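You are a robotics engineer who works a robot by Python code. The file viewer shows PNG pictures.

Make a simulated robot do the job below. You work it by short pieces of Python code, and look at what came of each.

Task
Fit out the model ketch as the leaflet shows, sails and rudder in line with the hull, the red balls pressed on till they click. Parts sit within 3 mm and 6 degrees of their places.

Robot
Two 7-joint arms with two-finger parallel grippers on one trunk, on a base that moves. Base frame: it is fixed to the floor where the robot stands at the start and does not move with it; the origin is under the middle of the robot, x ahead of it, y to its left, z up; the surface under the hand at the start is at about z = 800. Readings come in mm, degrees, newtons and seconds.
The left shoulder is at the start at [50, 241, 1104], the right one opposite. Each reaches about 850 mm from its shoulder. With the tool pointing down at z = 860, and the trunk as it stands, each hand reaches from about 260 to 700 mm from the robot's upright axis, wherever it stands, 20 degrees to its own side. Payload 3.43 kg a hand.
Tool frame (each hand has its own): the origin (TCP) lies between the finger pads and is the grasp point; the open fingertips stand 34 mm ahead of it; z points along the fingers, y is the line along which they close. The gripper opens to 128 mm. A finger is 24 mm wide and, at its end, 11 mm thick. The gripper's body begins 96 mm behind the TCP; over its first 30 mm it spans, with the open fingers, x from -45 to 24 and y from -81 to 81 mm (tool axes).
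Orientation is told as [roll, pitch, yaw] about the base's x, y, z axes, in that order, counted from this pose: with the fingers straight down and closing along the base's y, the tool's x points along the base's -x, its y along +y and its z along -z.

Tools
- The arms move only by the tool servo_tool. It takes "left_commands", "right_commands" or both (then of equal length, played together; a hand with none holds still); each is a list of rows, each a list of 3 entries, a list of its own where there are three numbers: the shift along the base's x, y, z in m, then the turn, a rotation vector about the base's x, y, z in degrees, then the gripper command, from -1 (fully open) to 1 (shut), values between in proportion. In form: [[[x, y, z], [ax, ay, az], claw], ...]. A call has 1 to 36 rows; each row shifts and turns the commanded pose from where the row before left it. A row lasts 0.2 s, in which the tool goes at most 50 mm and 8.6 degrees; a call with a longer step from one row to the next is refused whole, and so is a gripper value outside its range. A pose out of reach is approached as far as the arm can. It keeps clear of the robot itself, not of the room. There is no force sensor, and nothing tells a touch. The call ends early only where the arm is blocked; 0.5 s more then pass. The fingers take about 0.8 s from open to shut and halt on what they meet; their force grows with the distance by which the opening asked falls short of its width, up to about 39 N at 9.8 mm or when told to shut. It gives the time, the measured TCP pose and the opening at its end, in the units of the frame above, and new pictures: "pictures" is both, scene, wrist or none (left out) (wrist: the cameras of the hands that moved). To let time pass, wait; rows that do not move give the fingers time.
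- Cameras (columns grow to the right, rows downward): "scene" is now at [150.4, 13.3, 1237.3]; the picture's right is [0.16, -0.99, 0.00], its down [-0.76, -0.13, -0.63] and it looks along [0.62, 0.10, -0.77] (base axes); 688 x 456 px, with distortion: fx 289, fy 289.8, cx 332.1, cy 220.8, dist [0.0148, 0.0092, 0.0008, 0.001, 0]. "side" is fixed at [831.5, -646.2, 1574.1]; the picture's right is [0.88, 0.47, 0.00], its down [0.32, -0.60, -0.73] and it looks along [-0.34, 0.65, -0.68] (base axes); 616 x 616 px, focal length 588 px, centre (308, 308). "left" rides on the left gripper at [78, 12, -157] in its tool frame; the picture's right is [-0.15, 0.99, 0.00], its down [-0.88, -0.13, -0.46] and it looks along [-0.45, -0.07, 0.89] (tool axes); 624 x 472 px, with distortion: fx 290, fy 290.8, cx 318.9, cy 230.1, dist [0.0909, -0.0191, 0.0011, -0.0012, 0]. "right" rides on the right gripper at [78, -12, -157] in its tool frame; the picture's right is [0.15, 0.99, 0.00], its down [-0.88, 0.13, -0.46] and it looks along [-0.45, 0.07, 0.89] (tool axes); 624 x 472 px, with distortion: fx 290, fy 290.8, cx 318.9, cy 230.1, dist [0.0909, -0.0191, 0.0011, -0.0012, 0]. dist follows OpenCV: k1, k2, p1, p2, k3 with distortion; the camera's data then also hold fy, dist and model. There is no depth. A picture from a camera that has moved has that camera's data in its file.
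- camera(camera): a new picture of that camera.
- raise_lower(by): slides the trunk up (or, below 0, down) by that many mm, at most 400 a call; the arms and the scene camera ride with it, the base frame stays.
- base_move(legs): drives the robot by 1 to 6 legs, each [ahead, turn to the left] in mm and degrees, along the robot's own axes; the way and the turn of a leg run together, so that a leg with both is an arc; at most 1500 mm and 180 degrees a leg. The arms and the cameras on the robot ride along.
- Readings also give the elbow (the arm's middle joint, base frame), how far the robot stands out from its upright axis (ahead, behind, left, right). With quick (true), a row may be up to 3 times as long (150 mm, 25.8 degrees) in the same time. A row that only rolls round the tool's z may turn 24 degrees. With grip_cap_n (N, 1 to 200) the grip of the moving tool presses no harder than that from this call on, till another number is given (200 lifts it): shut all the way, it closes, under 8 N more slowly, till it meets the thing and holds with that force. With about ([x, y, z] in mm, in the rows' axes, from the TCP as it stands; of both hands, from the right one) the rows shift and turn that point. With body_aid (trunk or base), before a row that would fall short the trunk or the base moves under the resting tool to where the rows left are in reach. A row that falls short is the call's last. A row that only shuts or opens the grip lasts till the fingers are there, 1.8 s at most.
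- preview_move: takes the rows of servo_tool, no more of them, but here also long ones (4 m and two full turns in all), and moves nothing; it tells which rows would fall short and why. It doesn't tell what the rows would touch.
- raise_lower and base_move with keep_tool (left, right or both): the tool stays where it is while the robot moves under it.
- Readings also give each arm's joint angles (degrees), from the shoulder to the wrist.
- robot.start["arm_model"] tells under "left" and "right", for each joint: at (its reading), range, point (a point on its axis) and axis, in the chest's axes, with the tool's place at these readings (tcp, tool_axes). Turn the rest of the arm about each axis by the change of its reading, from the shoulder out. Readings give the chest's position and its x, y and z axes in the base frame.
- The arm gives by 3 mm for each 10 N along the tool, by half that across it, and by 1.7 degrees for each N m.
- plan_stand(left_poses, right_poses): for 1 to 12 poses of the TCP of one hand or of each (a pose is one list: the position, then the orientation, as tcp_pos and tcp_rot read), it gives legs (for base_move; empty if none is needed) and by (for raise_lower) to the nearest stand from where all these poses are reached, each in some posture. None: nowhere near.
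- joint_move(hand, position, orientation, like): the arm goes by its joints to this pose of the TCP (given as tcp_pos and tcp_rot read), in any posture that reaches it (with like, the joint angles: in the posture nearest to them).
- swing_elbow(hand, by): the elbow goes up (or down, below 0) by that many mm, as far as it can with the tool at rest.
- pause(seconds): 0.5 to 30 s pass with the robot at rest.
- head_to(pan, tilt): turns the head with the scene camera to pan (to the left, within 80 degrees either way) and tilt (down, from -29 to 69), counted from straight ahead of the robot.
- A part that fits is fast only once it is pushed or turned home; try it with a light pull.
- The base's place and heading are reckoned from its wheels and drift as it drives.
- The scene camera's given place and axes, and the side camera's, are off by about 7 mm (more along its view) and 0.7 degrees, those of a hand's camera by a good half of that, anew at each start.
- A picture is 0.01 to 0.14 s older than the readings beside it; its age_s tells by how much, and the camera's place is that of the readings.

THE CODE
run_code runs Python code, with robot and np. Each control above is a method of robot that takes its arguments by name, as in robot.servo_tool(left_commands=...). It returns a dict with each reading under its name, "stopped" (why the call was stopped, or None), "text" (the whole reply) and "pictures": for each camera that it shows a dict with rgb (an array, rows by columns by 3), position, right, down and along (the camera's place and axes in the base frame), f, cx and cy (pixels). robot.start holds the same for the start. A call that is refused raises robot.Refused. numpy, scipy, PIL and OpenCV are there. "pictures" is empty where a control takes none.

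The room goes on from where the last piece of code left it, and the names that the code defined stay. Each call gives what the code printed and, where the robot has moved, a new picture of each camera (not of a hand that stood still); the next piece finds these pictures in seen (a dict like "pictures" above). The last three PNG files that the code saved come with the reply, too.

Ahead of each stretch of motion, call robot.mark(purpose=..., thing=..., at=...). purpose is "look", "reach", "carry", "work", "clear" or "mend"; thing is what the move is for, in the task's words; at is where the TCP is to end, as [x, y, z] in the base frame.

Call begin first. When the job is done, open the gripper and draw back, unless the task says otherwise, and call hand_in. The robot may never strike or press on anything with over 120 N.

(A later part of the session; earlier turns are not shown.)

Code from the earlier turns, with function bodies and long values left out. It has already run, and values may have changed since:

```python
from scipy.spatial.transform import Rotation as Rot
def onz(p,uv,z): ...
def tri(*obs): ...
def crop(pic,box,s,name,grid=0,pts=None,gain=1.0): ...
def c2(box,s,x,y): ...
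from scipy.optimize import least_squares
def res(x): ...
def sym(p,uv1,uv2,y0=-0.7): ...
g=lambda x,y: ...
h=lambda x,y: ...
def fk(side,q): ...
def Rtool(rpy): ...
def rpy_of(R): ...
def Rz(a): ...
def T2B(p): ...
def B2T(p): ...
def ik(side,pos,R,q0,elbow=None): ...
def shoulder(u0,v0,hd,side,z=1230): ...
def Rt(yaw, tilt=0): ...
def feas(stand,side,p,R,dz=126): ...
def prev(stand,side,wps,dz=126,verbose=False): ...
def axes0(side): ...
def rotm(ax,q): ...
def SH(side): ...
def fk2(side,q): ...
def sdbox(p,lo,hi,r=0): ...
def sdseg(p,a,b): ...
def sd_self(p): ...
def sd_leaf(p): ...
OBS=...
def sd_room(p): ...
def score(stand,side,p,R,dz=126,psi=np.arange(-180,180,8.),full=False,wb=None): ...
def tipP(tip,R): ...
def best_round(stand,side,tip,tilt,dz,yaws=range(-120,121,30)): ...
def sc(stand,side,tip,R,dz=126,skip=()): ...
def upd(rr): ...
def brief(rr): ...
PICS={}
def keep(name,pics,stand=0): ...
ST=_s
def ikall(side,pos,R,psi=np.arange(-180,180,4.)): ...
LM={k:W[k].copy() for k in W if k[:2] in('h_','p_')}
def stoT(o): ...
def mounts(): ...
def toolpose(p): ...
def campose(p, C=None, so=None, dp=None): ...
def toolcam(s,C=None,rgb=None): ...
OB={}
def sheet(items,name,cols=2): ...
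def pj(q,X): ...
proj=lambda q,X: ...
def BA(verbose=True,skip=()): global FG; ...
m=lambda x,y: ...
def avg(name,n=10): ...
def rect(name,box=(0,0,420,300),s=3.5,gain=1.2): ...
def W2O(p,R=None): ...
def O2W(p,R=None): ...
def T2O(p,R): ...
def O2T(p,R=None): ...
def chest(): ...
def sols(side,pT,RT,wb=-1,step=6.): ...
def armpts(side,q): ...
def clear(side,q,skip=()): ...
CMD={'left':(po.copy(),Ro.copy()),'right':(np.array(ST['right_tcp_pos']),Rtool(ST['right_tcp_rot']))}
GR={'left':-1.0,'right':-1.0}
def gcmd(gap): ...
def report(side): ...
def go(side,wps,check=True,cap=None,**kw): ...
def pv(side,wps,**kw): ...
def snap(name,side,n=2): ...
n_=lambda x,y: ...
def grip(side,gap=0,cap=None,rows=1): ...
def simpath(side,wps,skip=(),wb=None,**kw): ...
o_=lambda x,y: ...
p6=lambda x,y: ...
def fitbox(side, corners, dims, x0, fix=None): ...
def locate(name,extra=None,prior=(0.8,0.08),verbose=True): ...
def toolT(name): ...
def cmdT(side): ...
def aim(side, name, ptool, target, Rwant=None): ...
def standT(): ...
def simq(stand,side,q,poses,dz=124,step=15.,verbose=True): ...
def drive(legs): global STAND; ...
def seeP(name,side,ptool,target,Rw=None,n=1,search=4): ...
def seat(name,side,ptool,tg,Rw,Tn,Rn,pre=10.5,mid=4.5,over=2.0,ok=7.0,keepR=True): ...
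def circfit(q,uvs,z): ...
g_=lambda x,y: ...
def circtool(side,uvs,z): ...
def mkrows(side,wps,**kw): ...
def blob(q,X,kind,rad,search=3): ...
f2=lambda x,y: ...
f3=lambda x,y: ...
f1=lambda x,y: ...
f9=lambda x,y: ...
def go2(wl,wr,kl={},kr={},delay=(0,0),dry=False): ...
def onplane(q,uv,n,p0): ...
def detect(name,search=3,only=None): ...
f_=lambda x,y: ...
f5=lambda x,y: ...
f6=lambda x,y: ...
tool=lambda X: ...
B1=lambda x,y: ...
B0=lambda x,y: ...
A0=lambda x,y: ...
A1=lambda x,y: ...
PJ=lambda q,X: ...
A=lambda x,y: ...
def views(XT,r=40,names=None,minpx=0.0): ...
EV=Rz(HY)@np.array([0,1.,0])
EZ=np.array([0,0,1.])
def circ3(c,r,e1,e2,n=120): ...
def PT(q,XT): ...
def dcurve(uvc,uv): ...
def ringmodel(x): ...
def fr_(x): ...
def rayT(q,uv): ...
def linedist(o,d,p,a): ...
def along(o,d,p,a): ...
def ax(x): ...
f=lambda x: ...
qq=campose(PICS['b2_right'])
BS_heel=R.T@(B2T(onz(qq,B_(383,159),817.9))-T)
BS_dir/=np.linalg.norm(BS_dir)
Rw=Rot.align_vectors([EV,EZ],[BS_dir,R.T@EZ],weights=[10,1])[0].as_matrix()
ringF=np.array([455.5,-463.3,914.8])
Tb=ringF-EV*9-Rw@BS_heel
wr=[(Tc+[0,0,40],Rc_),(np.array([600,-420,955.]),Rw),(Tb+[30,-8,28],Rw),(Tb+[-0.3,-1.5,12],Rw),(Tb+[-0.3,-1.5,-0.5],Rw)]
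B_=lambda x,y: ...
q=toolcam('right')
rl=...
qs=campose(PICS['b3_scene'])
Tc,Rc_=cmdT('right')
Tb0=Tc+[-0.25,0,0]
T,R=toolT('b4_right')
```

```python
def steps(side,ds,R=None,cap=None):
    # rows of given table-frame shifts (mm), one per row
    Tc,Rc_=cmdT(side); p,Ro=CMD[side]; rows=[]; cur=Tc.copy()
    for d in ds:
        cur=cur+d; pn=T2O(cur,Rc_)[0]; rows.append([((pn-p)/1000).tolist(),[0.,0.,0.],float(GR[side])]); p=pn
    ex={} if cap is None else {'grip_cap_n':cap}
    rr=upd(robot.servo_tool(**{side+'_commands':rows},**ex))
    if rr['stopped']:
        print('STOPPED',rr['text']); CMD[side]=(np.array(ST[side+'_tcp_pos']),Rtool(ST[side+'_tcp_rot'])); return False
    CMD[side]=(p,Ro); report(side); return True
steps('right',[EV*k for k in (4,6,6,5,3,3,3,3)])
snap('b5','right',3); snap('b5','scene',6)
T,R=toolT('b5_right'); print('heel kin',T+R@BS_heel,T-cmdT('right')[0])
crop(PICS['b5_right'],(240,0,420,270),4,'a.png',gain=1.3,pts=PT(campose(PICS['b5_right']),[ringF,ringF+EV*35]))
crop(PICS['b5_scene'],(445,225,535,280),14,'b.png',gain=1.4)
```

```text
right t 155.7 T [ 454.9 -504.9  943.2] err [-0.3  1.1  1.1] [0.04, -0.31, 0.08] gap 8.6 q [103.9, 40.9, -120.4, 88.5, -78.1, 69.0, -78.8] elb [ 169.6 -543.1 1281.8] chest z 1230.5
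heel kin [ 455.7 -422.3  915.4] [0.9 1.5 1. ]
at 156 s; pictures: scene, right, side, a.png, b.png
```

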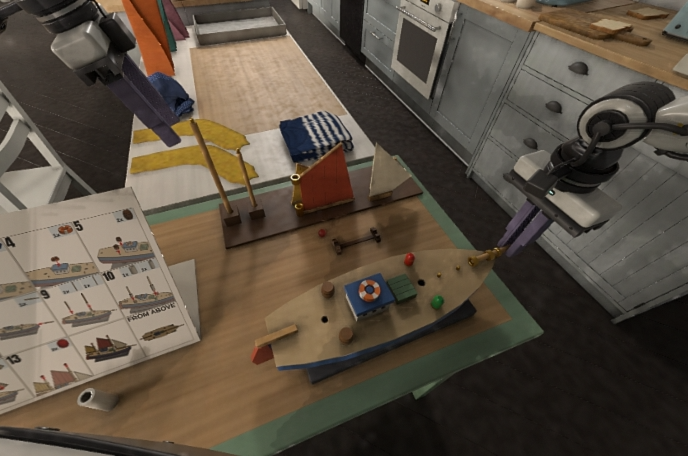

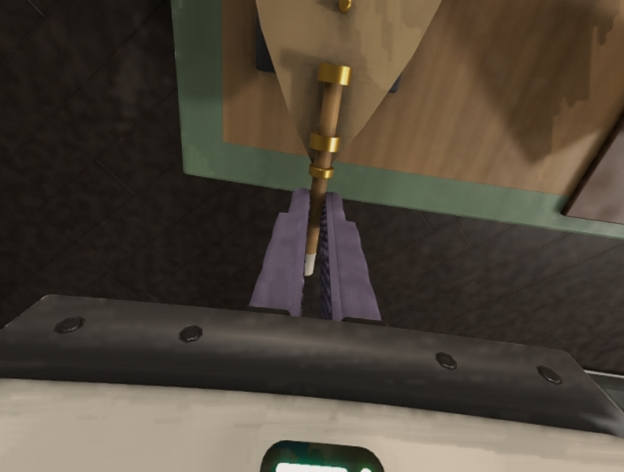

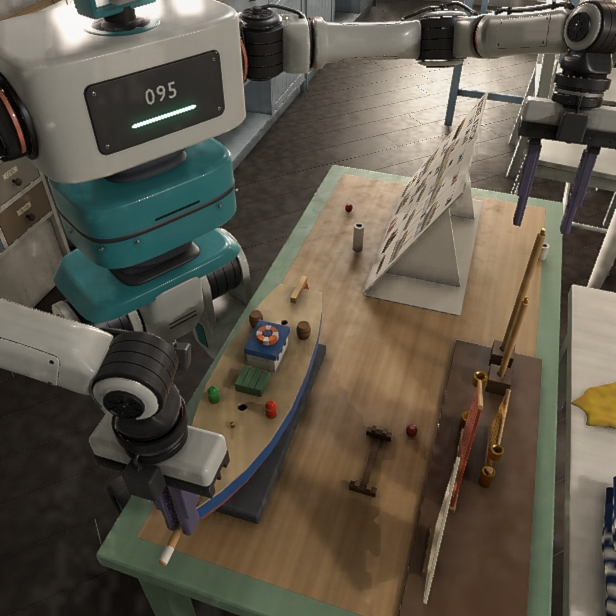

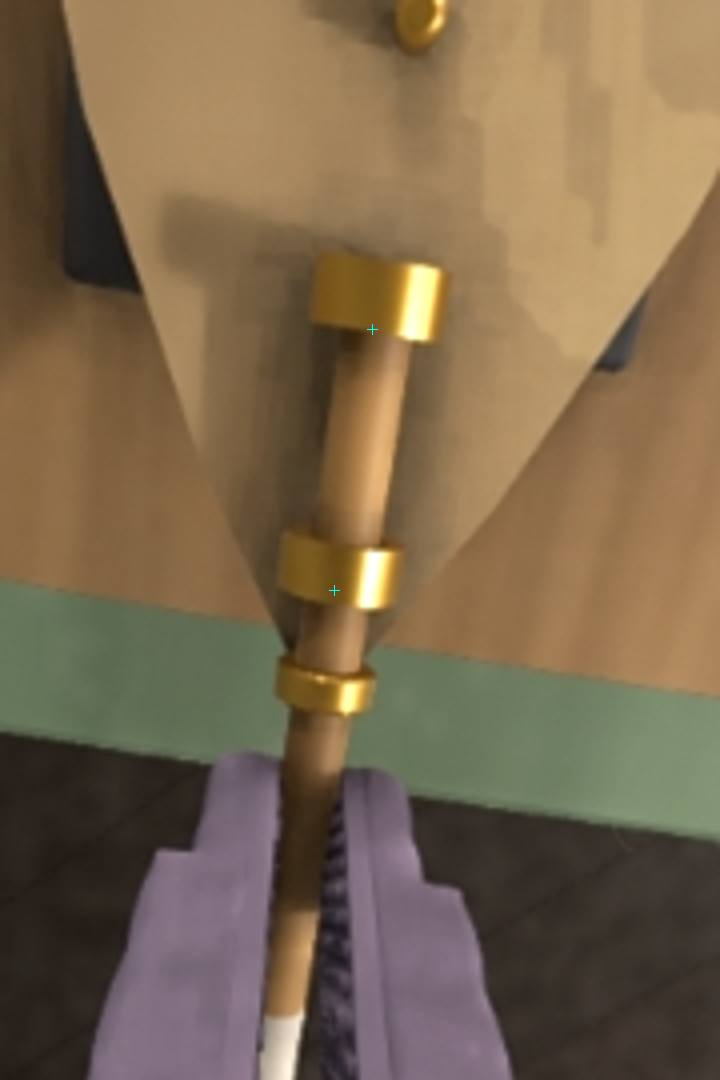

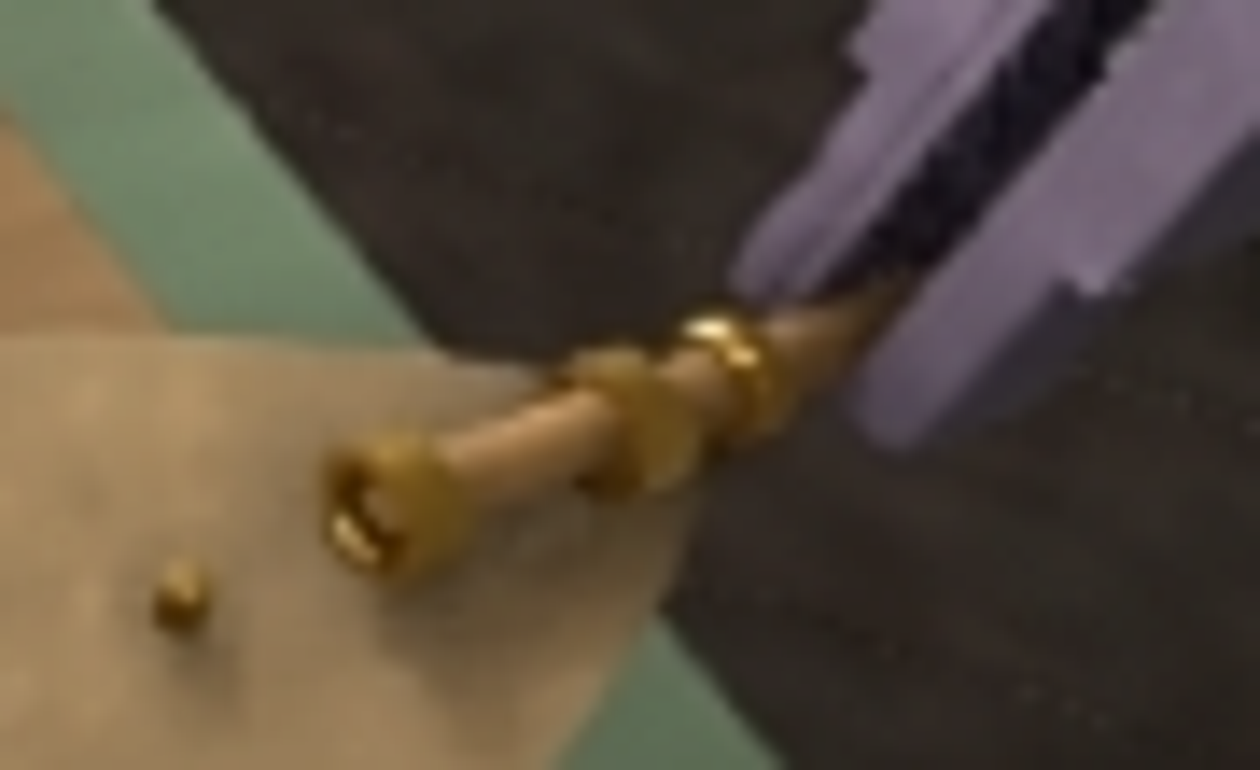

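```python
steps('right',[EV*k+[0,0,dz] for k,dz in ((3.5,-0.3),(3.5,-0.2),(2.5,0),(1.5,0),(0.7,0))])
snap('b6','right',3)
T,R=toolT('b6_right'); print('heel kin',T+R@BS_heel,T-cmdT('right')[0])
crop(PICS['b6_right'],(280,20,380,210),6,'a.png',gain=1.3,pts=PT(campose(PICS['b6_right']),[ringF,ringF+EV*35]))
```

```text
right t 156.9 T [ 455.1 -493.8  941.6] err [-0.   0.4  0. ] [0.04, -0.21, 0.08] gap 8.6 q [104.0, 40.5, -120.3, 90.2, -78.6, 68.7, -76.6] elb [ 175.2 -542.9 1282.8] chest z 1230.5
heel kin [ 454.8 -411.5  914.4] [0.  0.5 0.5]
at 157 s; pictures: scene, right, side, a.png
```

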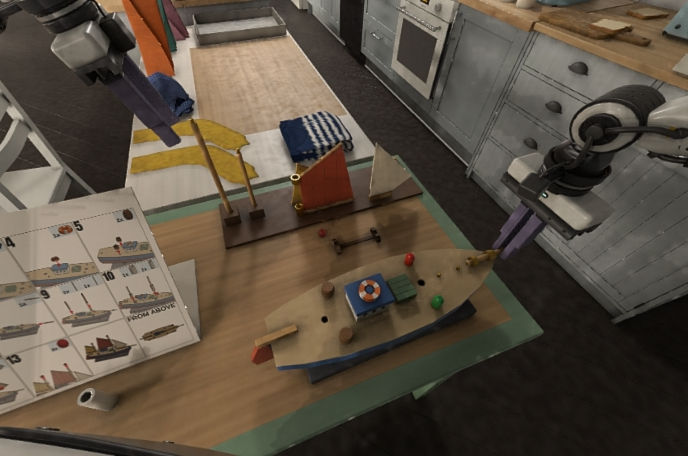

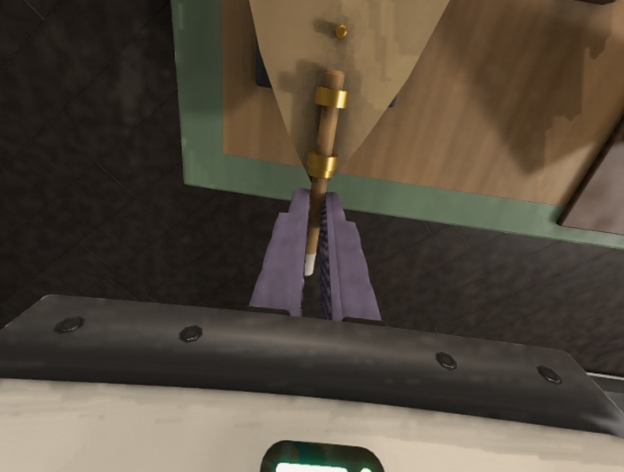

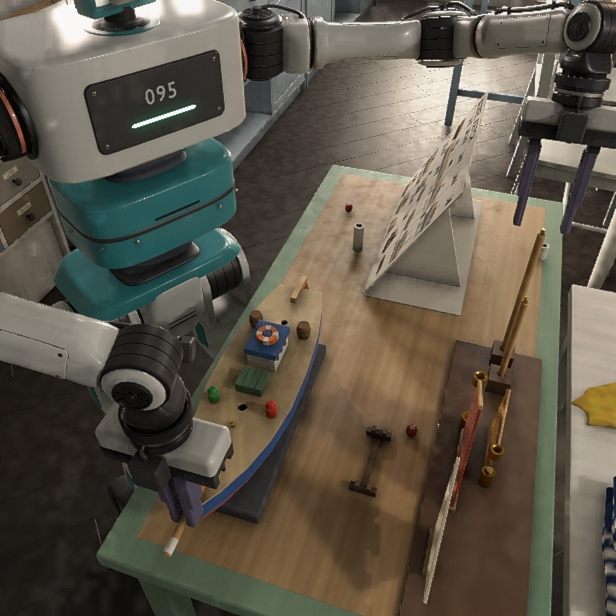

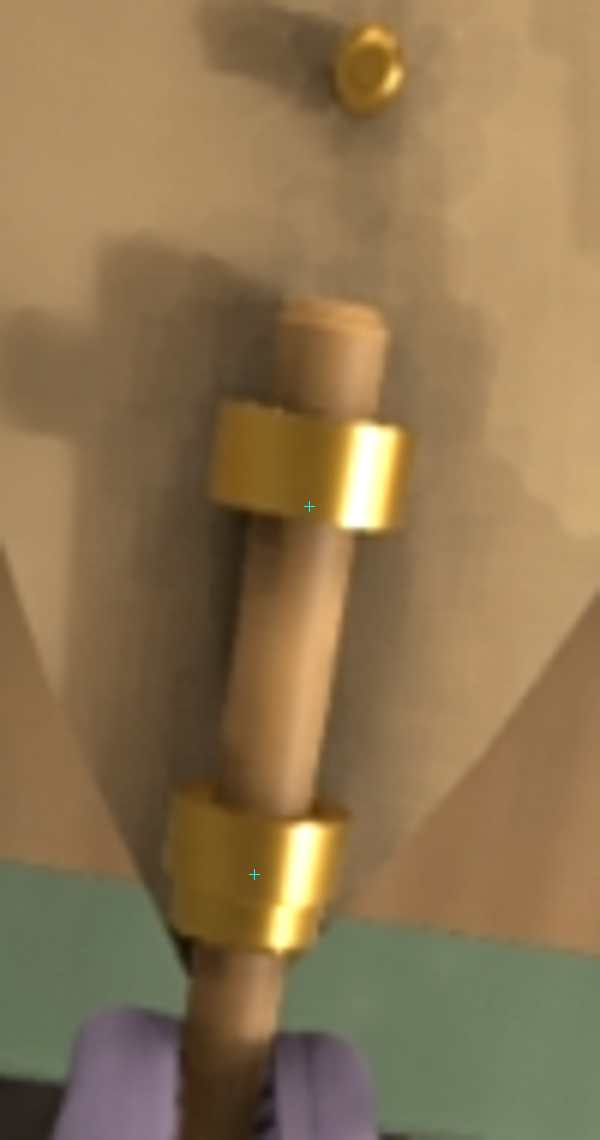

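```python
B_=lambda x,y:c2((280,20),6,x,y); q=toolcam('right')
print('ring aft top',onz(q,B_(262,815),27.6-9.25),'ring fore top',onz(q,B_(252,906),27.6-9.25),'collar fore top',onz(q,B_(245,950),28-7.8))
print('aft ring aft top',onz(q,B_(318,418),27.6-9.25),'fore',onz(q,B_(308,523),27.6-9.25),'heel',onz(q,B_(335,298),28))
B3=lambda x,y:c2((240,0),4,x,y); print('collar aft top',onz(q,B3(327,672),28-7.8),'fore',onz(q,B3(323,713),28-7.8))
```

```text
ring aft top [38.5 -0.3 18.3] ring fore top [29.5  0.1 18.4] collar fore top [24.4  0.1 20.2]
aft ring aft top [72.9 -0.5 18.3] fore [64.6 -0.  18.3] heel [82.1 -0.1 28. ]
collar aft top [30.8 -0.3 20.2] fore [24.4  0.  20.2]
at 157 s; pictures: none, as the robot has not moved
```

```python
robot.mark(purpose='clear',thing='bowsprit',at=W2O(T2B(np.array([480,-580,1060.]))).tolist())
grip('right',36)
snap('b7','right',2); crop(PICS['b7_right'],(280,20,380,290),4,'a.png',gain=1.3)
Tc,Rc_=cmdT('right')
go('right',[(Tc+[0,0,45],Rc_),(np.array([480,-580,1060.]),Rc_)],blend=15)
snap('m0','left',6); snap('m0','side',6); snap('m0','scene',6)
crop(PICS['m0_left'],(270,85,380,300),5,'b.png',gain=1.3)
crop(PICS['m0_side'],(470,210,570,410),5,'c.png',gain=1.3)
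```

```text
right t 157.7 T [ 456.9 -492.4  942.3] err [1.7 1.8 0.7] [0.04, -0.21, 0.18] gap 35.8 q [104.0, 40.4, -120.3, 90.3, -78.6, 68.6, -76.4] elb [ 173.8 -542.2 1279.5] chest z 1230.5
right t 159.4 T [ 479.5 -579.2 1061.5] err [-0.5  0.8  1.5] [0.14, -0.21, 0.18] gap 35.8 q [110.6, 37.8, -115.2, 67.5, -70.0, 84.9, -96.2] elb [ 183.7 -532.8 1312.5] chest z 1231.9
at 159 s; pictures: scene, right, side, a.png, b.png, c.png
```

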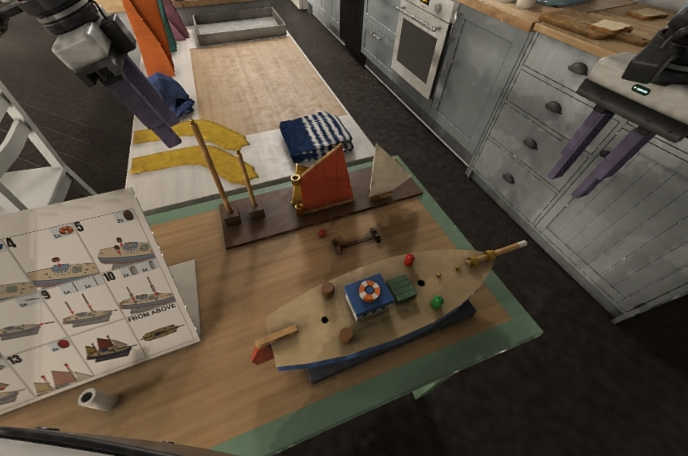

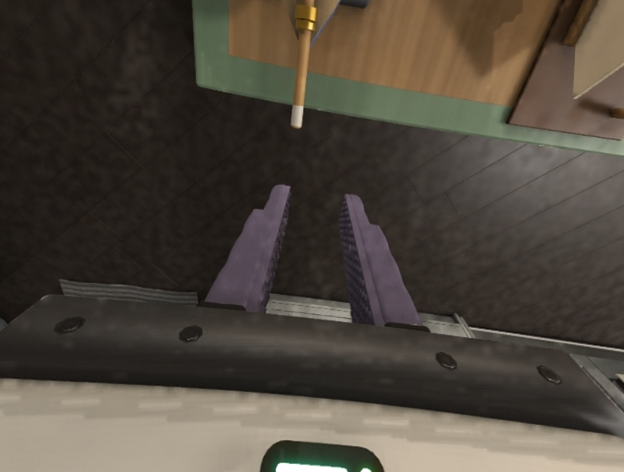

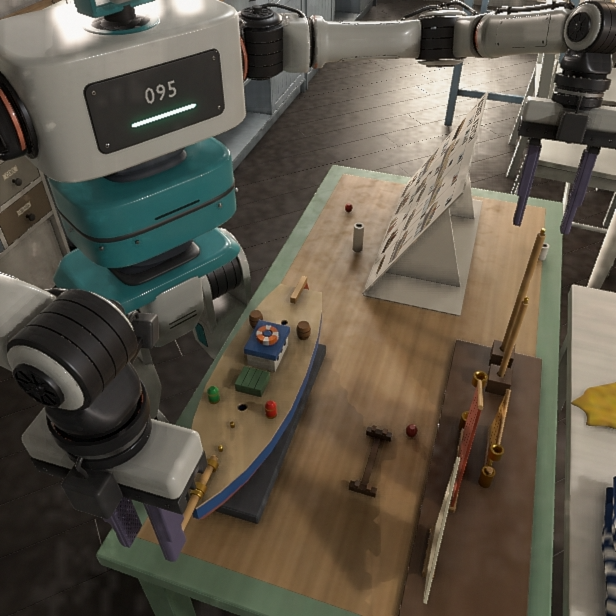

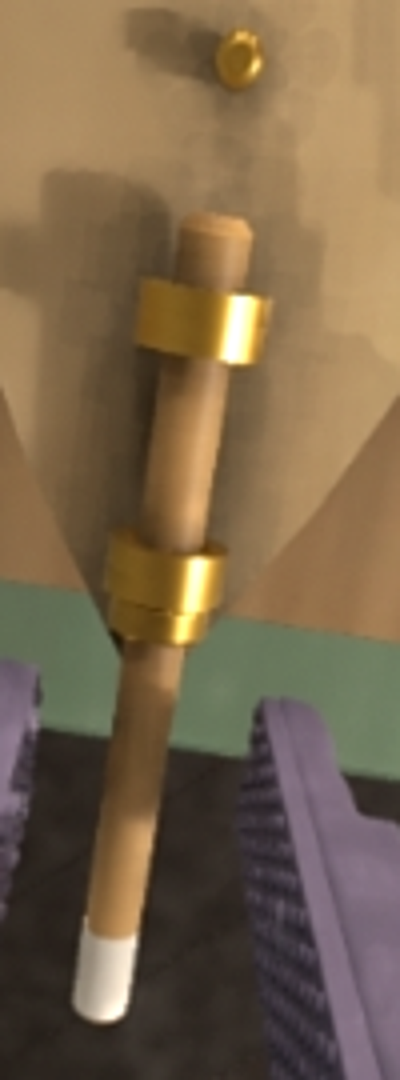

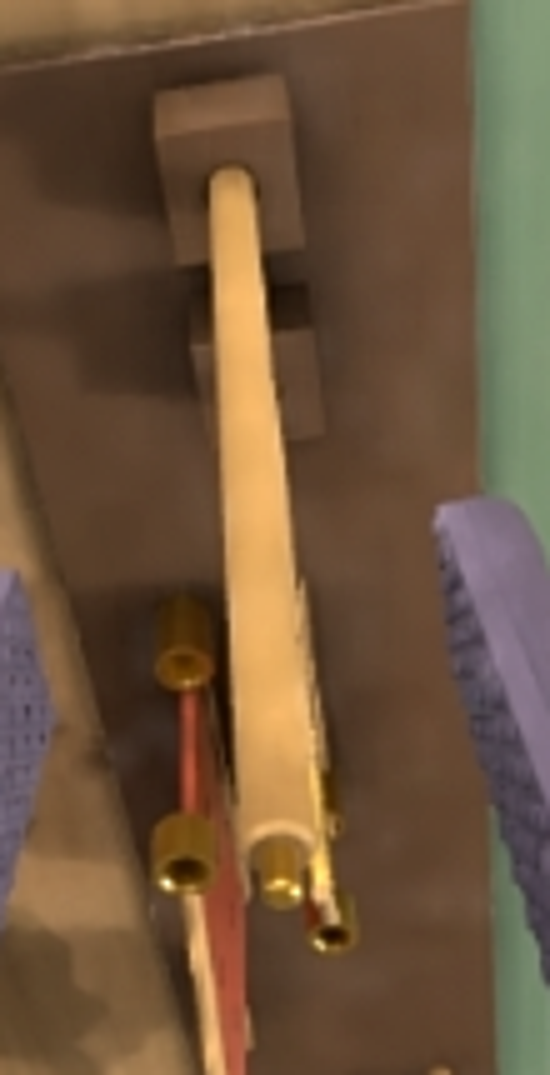

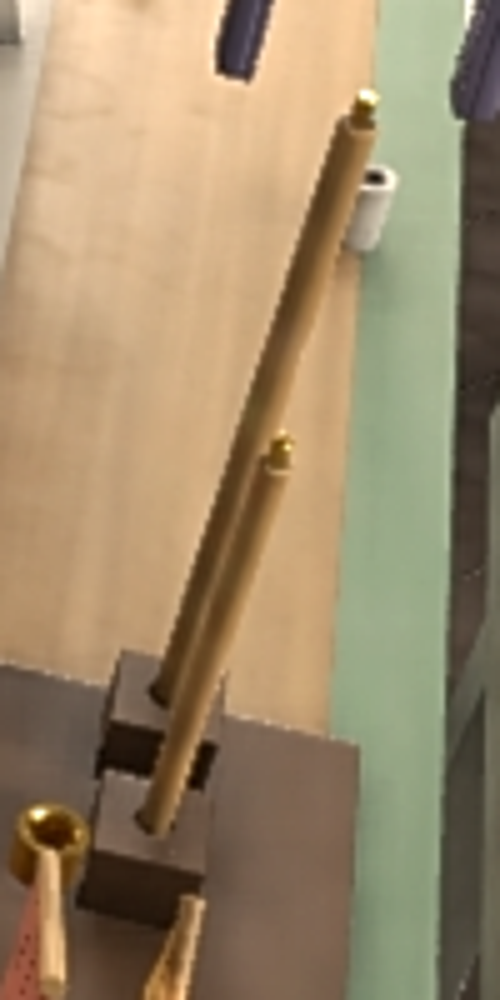

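```python
crop(PICS['m0_scene'],(180,110,290,240),8,'a.png',gain=1.2)
def fitcyl(obs,x0,zref,prior=None):
    RY_=[(rayT(campose(PICS[n]),uv),n) for n in obs for uv in obs[n]]
    def axz(x):
        a=np.array([x[2],x[3],1.]); return np.array([x[0],x[1],zref]),a/np.linalg.norm(a)
    def f(x):
        p,a=axz(x); out=[]
        for (o,d),n in RY_:
            t=along(o,d,p,a); dist=np.linalg.norm(p+a*t-o); out.append((linedist(o,d,p,a)-x[4])*PICS[n]['f']/dist)
        return np.array(out)
    s=least_squares(f,x0,loss='soft_l1',f_scale=0.4); print(np.round(s.x,4).tolist(),np.round(s.fun,1).tolist()); return axz(s.x),s.x[4]
L_=lambda x,y:c2((270,85),5,x,y); S_=lambda x,y:c2((470,210),5,x,y)
X,e=tri((campose(PICS['m0_left']),L_(283,888)),(campose(PICS['m0_side']),S_(367,97))); print('pin top',B2T(X),e)
X,e=tri((campose(PICS['m0_left']),L_(279,850)),(campose(PICS['m0_side']),S_(361,122))); print('wood top',B2T(X),e)
X,e=tri((campose(PICS['m0_left']),L_(232,186)),(campose(PICS['m0_side']),S_(170,692))); print('at block',B2T(X),e)
X,e=tri((campose(PICS['m0_left']),L_(160,138)),(campose(PICS['m0_side']),S_(121,651))); print('block corner',B2T(X),e)
X,e=tri((campose(PICS['m0_left']),L_(175,265)),(campose(PICS['m0_side']),S_(107,719))); print('block corner',B2T(X),e)
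obs={'m0_left':[L_(*p) for p in [(209,200),(256,195),(217,400),(278,400),(225,550),(293,550),(233,700),(240,830),(315,830)]],'m0_side':[S_(*p) for p in [(335,135),(374,140),(290,270),(325,290),(240,425),(270,440),(180,615),(160,680)]]}
(pM,aM),rM=fitcyl(obs,[809,-21,0,0,6],1050.)
```

```text
pin top [ 810.   -21.7 1085.4] [0.5 0.5]
wood top [ 810.1  -22.4 1077.3] [0.1 0.1]
at block [810.1 -20.7 837.3] [1. 1.]
block corner [792.9  -5.4 836.9] [1.4 1.4]
block corner [790.8 -39.8 837.1] [1.2 1.2]
[811.6587, -6.8157, -0.0111, -0.0863, 5.4464] [-0.0, -0.4, 0.3, 0.3, 0.2, 0.5, -0.0, -0.2, -0.3, -0.1, 0.0, 0.1, 0.3, 0.1, -0.5, -0.2, -0.3]
at 159 s; pictures: a.png
```

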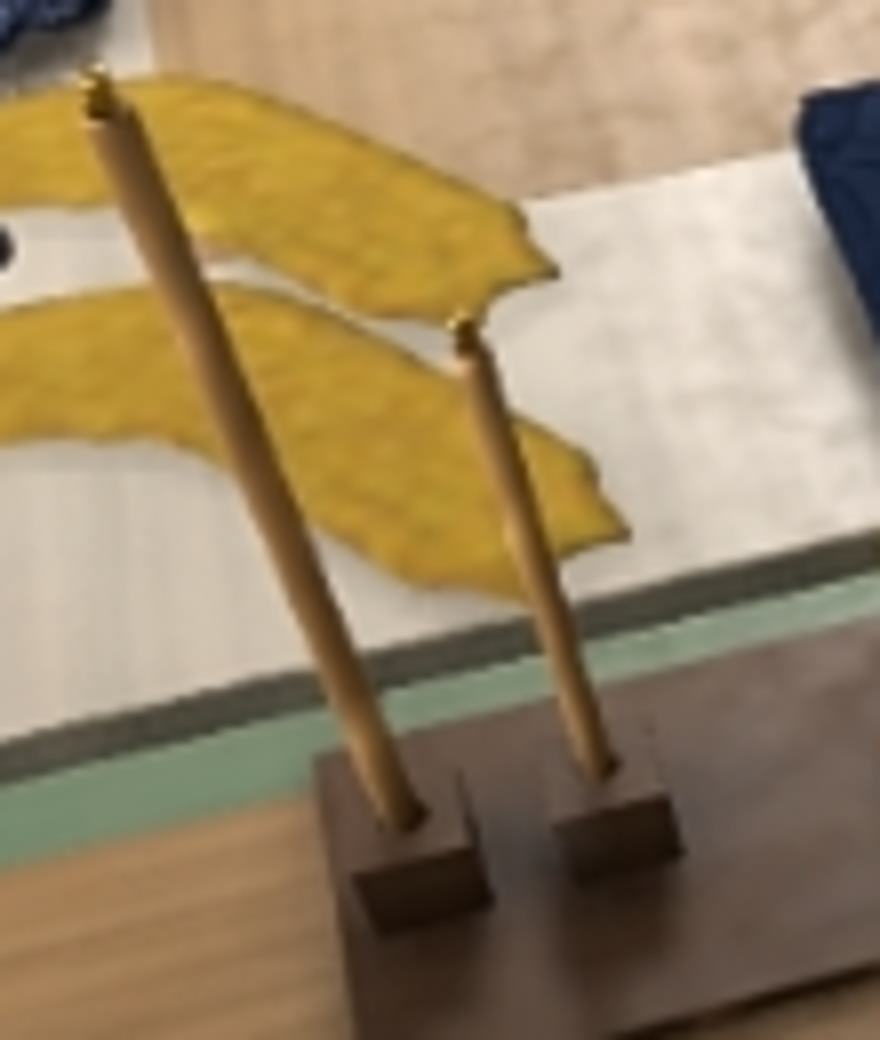

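```python
T,R=toolT('m0_left'); Tc,Rc_=cmdT('left'); print(T-Tc)
q=campose(PICS['m0_left'])
for uv,z in [(L_(279,850),1077),(L_(232,186),837)]: print(B2T(onz(q,uv,z)))
Rm=Rt(-90,15); gM=np.array([810.0,-21.5,1048.])
robot.mark(purpose='reach',thing='long mast',at=W2O(T2B(gM)).tolist())
go('left',[(gM-(T-Tc),Rm)],v=24,gap=32)
snap('m1','left',4); snap('m1','scene',4); T,R=toolT('m1_left'); print(T)
crop(PICS['m1_left'],(260,0,380,280),4,'a.png',gain=1.2)
crop(PICS['m1_scene'],(150,70,290,240),6,'b.png',gain=1.2)
```

```text
[1.1 2.8 3.2]
[ 810.2  -22.7 1077. ]
[811.1 -20.9 837. ]
left t 161.0 T [ 808.1  -22.5 1048. ] err [-0.8  1.9  3.2] [-0.5, 0.1, -0.22] gap 31.7 q [82.2, 52.7, -69.1, 74.0, 91.1, -90.7, -38.5] elb [ 605.1  255.4 1210.8] chest z 1231.9
[ 808.4  -22.1 1047.5]
at 161 s; pictures: scene, left, side, a.png, b.png
```

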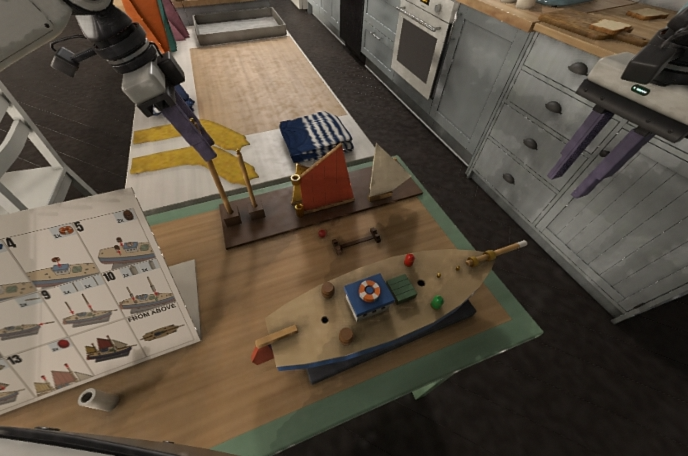

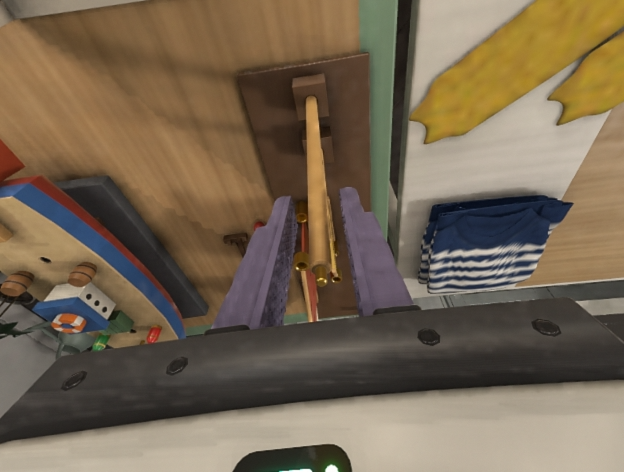

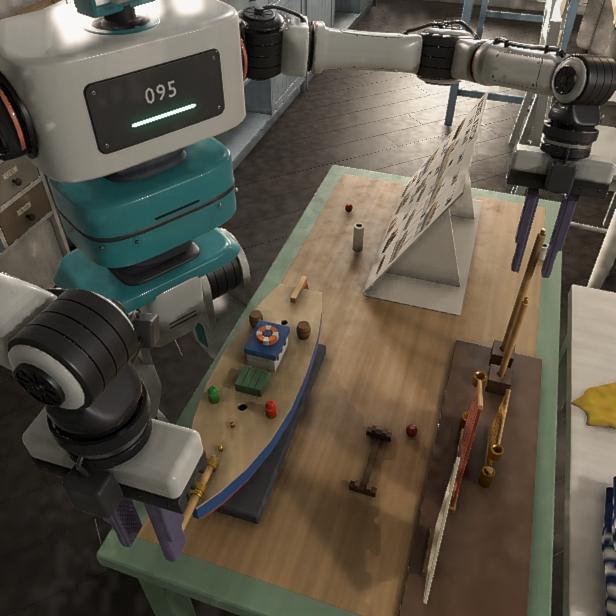

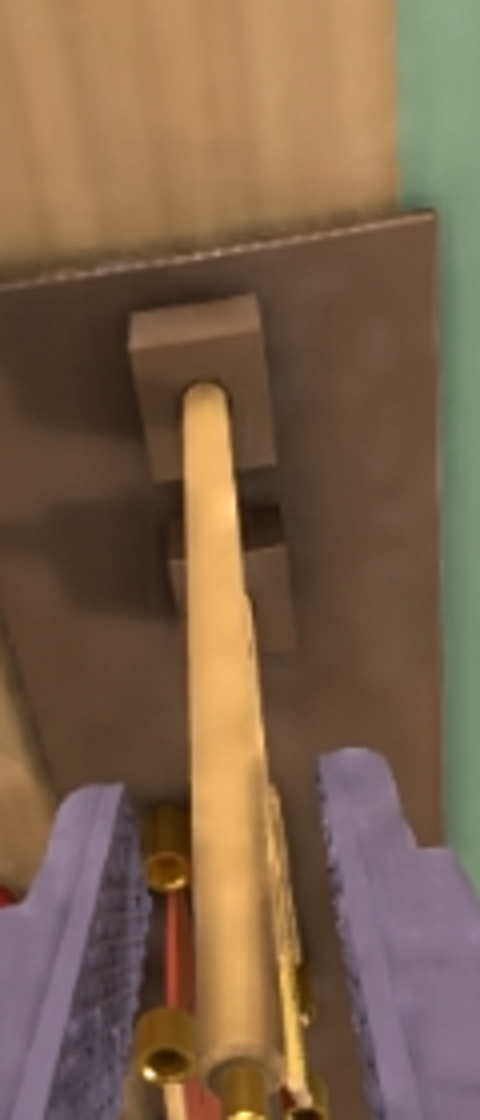

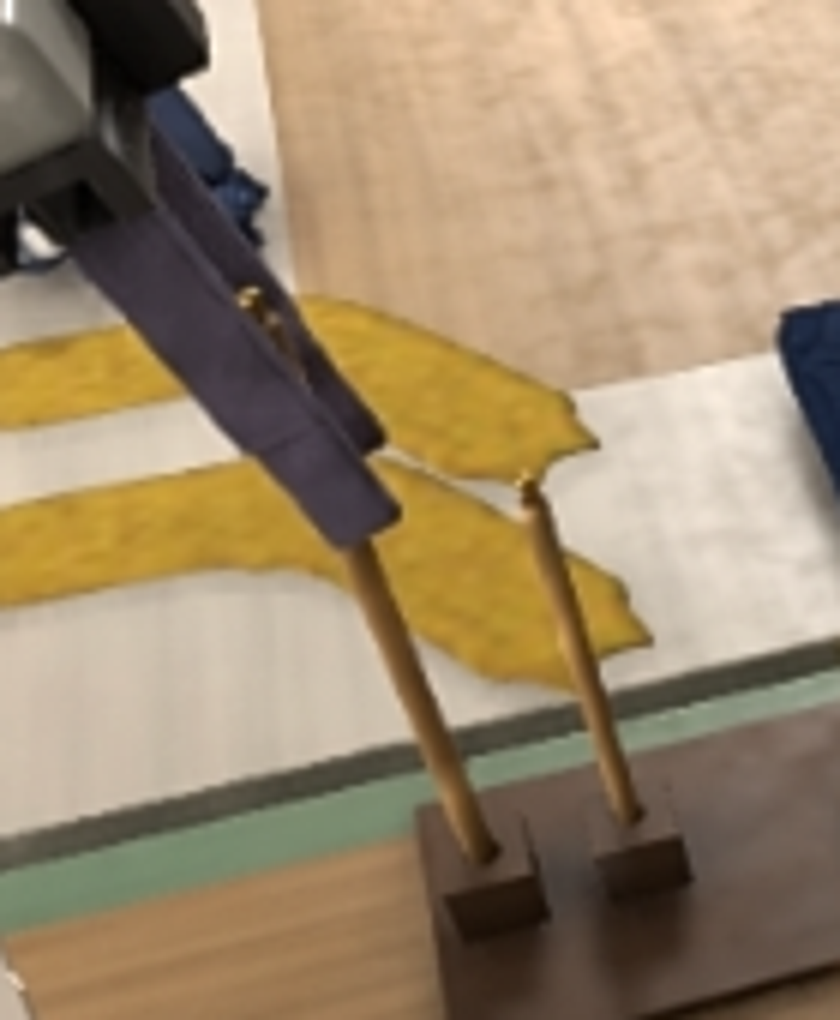

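```python
L_=lambda x,y:c2((260,0),4,x,y); q=campose(PICS['m1_left'])
tp_=B2T(onz(q,L_(238,1072),1077)); bt_=B2T(onz(q,L_(206,402),837)); print(tp_,bt_,R.T@(tp_-T),R.T@(bt_-T))
mid=tp_+(bt_-tp_)*(1077-1045)/240; dy=(R.T@(mid-T))[1]; print(dy,R[:,1])
Tc,Rc_=cmdT('left')
go('left',[(Tc+R[:,1]*dy*0.8,Rc_)],v=5,blend=0,gap=0,cap=25,gspan=(0,1))
grip('left',0,cap=25)
snap('m2','left',4); T,R=toolT('m2_left'); print(T)
crop(PICS['m2_left'],(260,50,380,300),4,'a.png',gain=1.2)
```

```text
[ 808.6  -21.6 1077. ] [809.6 -20.6 837. ] [ -7.4   0.1 -28.6] [ 57.8   1.5 202.4]
0.24343438661636715 [ 1. -0. -0.]
left t 161.9 T [ 808.2  -22.5 1048. ] err [-0.9  1.8  3.2] [-0.5, 0.0, -0.19] gap 11.0 q [82.2, 52.8, -69.1, 74.1, 91.1, -90.7, -38.5] elb [ 605.1  255.4 1210.8] chest z 1231.9
left t 162.6 T [ 808.2  -22.5 1048. ] err [-0.9  1.8  3.2] [-0.5, 0.0, -0.19] gap 10.9 q [82.2, 52.8, -69.1, 74.1, 91.1, -90.7, -38.5] elb [ 605.1  255.4 1210.8] chest z 1231.9
[ 808.5  -22.2 1047.4]
at 163 s; pictures: scene, left, side, a.png
```

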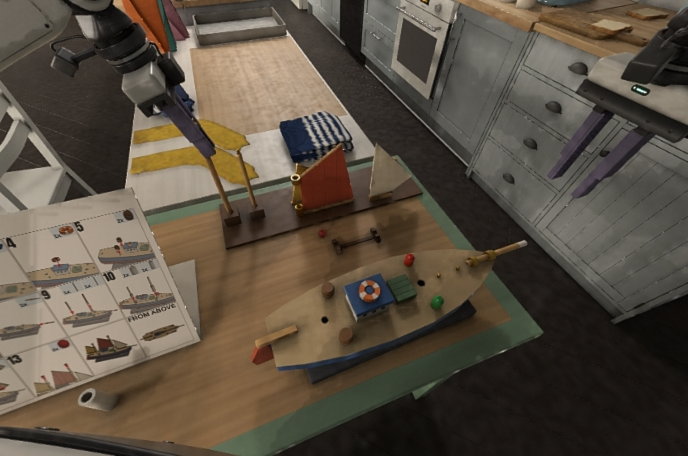

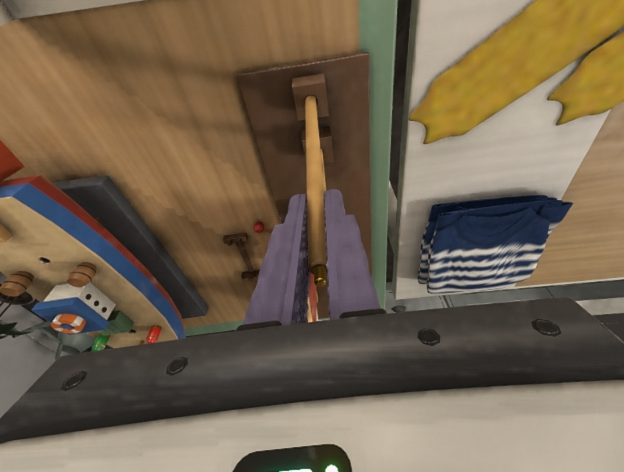

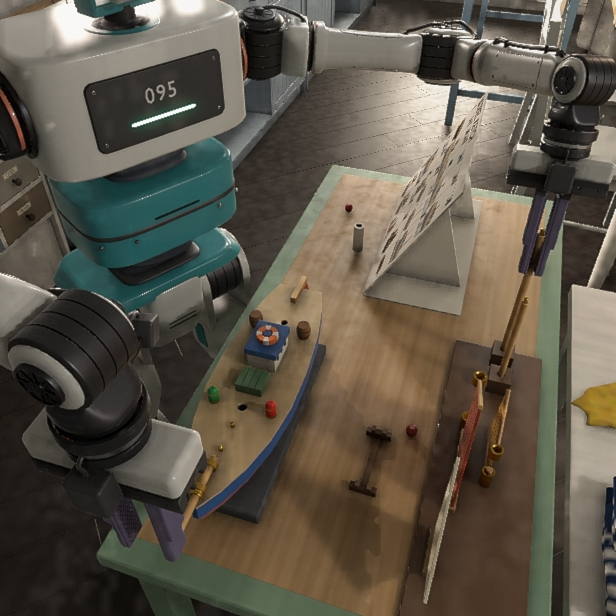

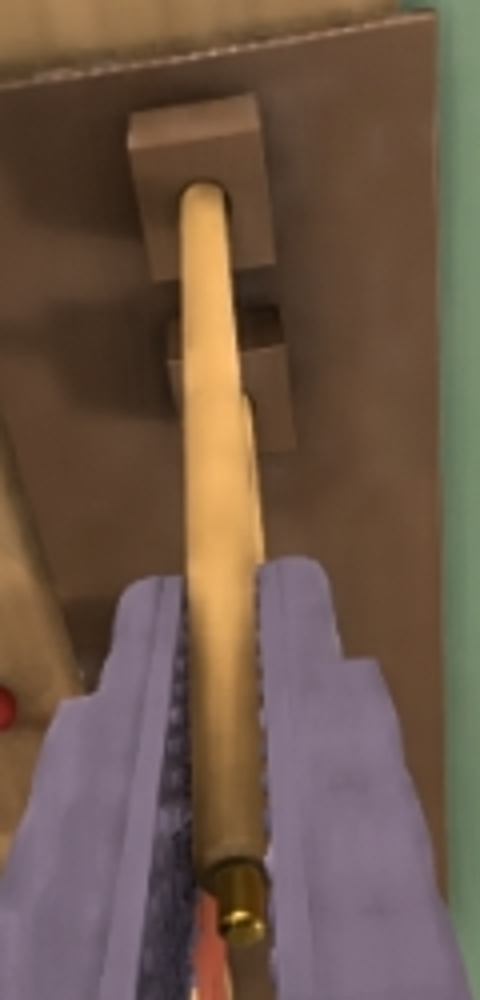

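```python
Tc,Rc_=cmdT('left'); T,R=toolT('m2_left')
ML_bot=R.T@(np.array([809.3,-20.8,806.5])-T); ML_top=R.T@(np.array([808.6,-21.6,1077])-T); print(ML_bot,ML_top)
hM=np.array([454.75,-319.45,904.9])
Tm=hM+[0,0,14]-R@ML_bot-(T-Tc); print(Tm)
wl=[(Tc+[0,0,62],Rc_),(np.array([730,-35,1160.]),Rc_),(np.array([600,-160,1205.]),Rc_),(Tm+[8,8,42],Rc_),(Tm,Rc_)]
del OBS['mastL']
simpath('left',wl,blend=15); pv('left',wl+[(Tm+[0,0,-50],Rc_)],blend=15)
```

```text
[ 65.9   0.8 231.7] [ -7.3   0.  -28.7]
[ 454.6 -323.  1157.2]
[ 809.1  -24.3 1065.3] [ 85.   51.9 -69.9  73.3  91.6 -92.7 -37.7] leaf 124
[ 775.9  -28.8 1129.2] [ 92.3  53.  -69.9  79.5  95.4 -99.  -30.6] leaf 149
[ 711.7  -52.6 1166.3] [  96.3   53.   -68.9   91.4   99.8 -101.7  -17.1] leaf 163
[ 654.4 -107.6 1186.2] [  99.1   45.3  -68.5   96.4  101.6 -101.8   -3.8] leaf 174
[ 597.4 -163.1 1204.3] [ 102.4   35.2  -69.    97.3  102.8 -101.3    7.8] leaf 192
[ 543.1 -224.2 1202.6] [103.1  23.3 -69.6  95.2 100.8 -99.5  17. ] leaf 203
[ 488.8 -285.4 1200.3] [104.2  10.4 -70.8  89.   98.3 -97.7  23.2] leaf 223
[ 457.4 -320.1 1172.3] [102.4   3.6 -73.2  86.7  94.9 -94.5  26.5] leaf 227
[ 454.6 -323.  1157.2] [100.9   3.4 -74.2  87.7  93.6 -93.3  27.2] leaf 220
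[ 454.6 -323.  1157.2] [100.9   3.4 -74.2  87.7  93.6 -93.3  27.2] leaf 220
18 every row is in reach
at 163 s; pictures: scene, side
```

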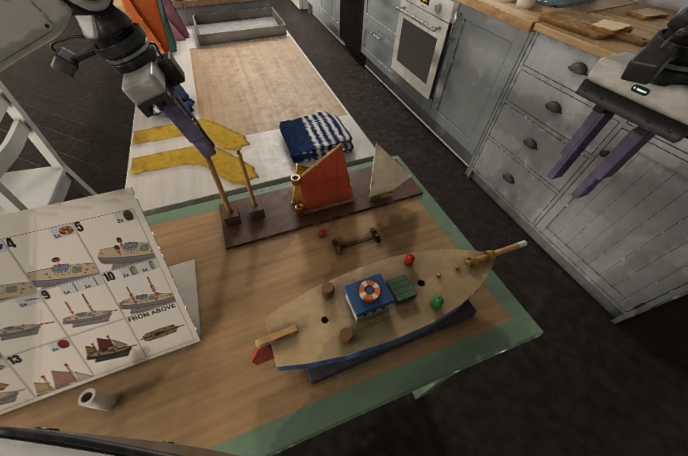

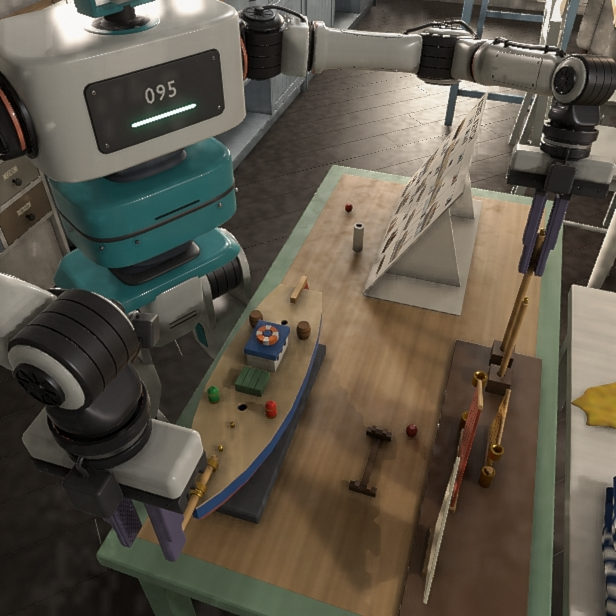

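```python
def goseq(side,segs,cap=None,dry=False):
    c0,g0=CMD[side],GR[side]; rows=[]
    for wps,kw in segs:
        r_,end,g=mkrows(side,wps,**dict(kw)); rows+=r_; CMD[side],GR[side]=end,g
    CMD[side],GR[side]=c0,g0
    t=robot.preview_move(**{side+'_commands':rows[:36]})['text']
    if dry or 'every row is in reach' not in t: print(len(rows),'NOT MOVED',t); return False
    for i in range(0,len(rows),36):
        ex={} if cap is None else {'grip_cap_n':cap}
        rr=upd(robot.servo_tool(**{side+'_commands':rows[i:i+36]},**ex))
        if rr['stopped']:
            print('STOPPED',rr['text']); CMD[side]=(np.array(ST[side+'_tcp_pos']),Rtool(ST[side+'_tcp_rot'])); return False
    CMD[side],GR[side]=end,g; report(side); return True
robot.mark(purpose='carry',thing='long mast',at=W2O(T2B(Tm+[0,3,-40])).tolist())
goseq('left',[([(Tc+[0,0,42],Rc_)],dict(v=9,blend=0)),([(Tc+[0,0,66],Rc_)]+wl[1:],dict(v=36,blend=15))])
snap('m3','left',5); snap('m3','side',8); snap('m3','scene',8); detect('m3_left',search=4); print(OB['m3_left'])
T,R=toolT('m3_left'); bot=T+R@ML_bot; print(bot)
crop(PICS['m3_left'],(260,50,380,200),7,'a.png',gain=1.2,pts=PT(campose(PICS['m3_left']),[hM,bot]))
crop(PICS['m3_side'],(205,360,285,430),12,'b.png',gain=1.2,pts=PT(campose(PICS['m3_side']),[hM,bot]))
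crop(PICS['m3_scene'],(390,240,460,310),12,'c.png',gain=1.2,pts=PT(campose(PICS['m3_scene']),[hM,bot]))
```

```text
left t 167.5 T [ 454.  -321.  1160.2] err [-0.6  2.   3. ] [-0.6, 0.0, -0.19] gap 10.8 q [101.4, 4.1, -74.2, 88.6, 94.0, -92.8, 27.4] elb [ 573.7    4.1 1296.8] chest z 1231.9
{'h_main': (array([310.3,  84.9]), 0.6)}
[ 455.  -319.8  919.7]
at 168 s; pictures: scene, left, side, a.png, b.png, c.png
```

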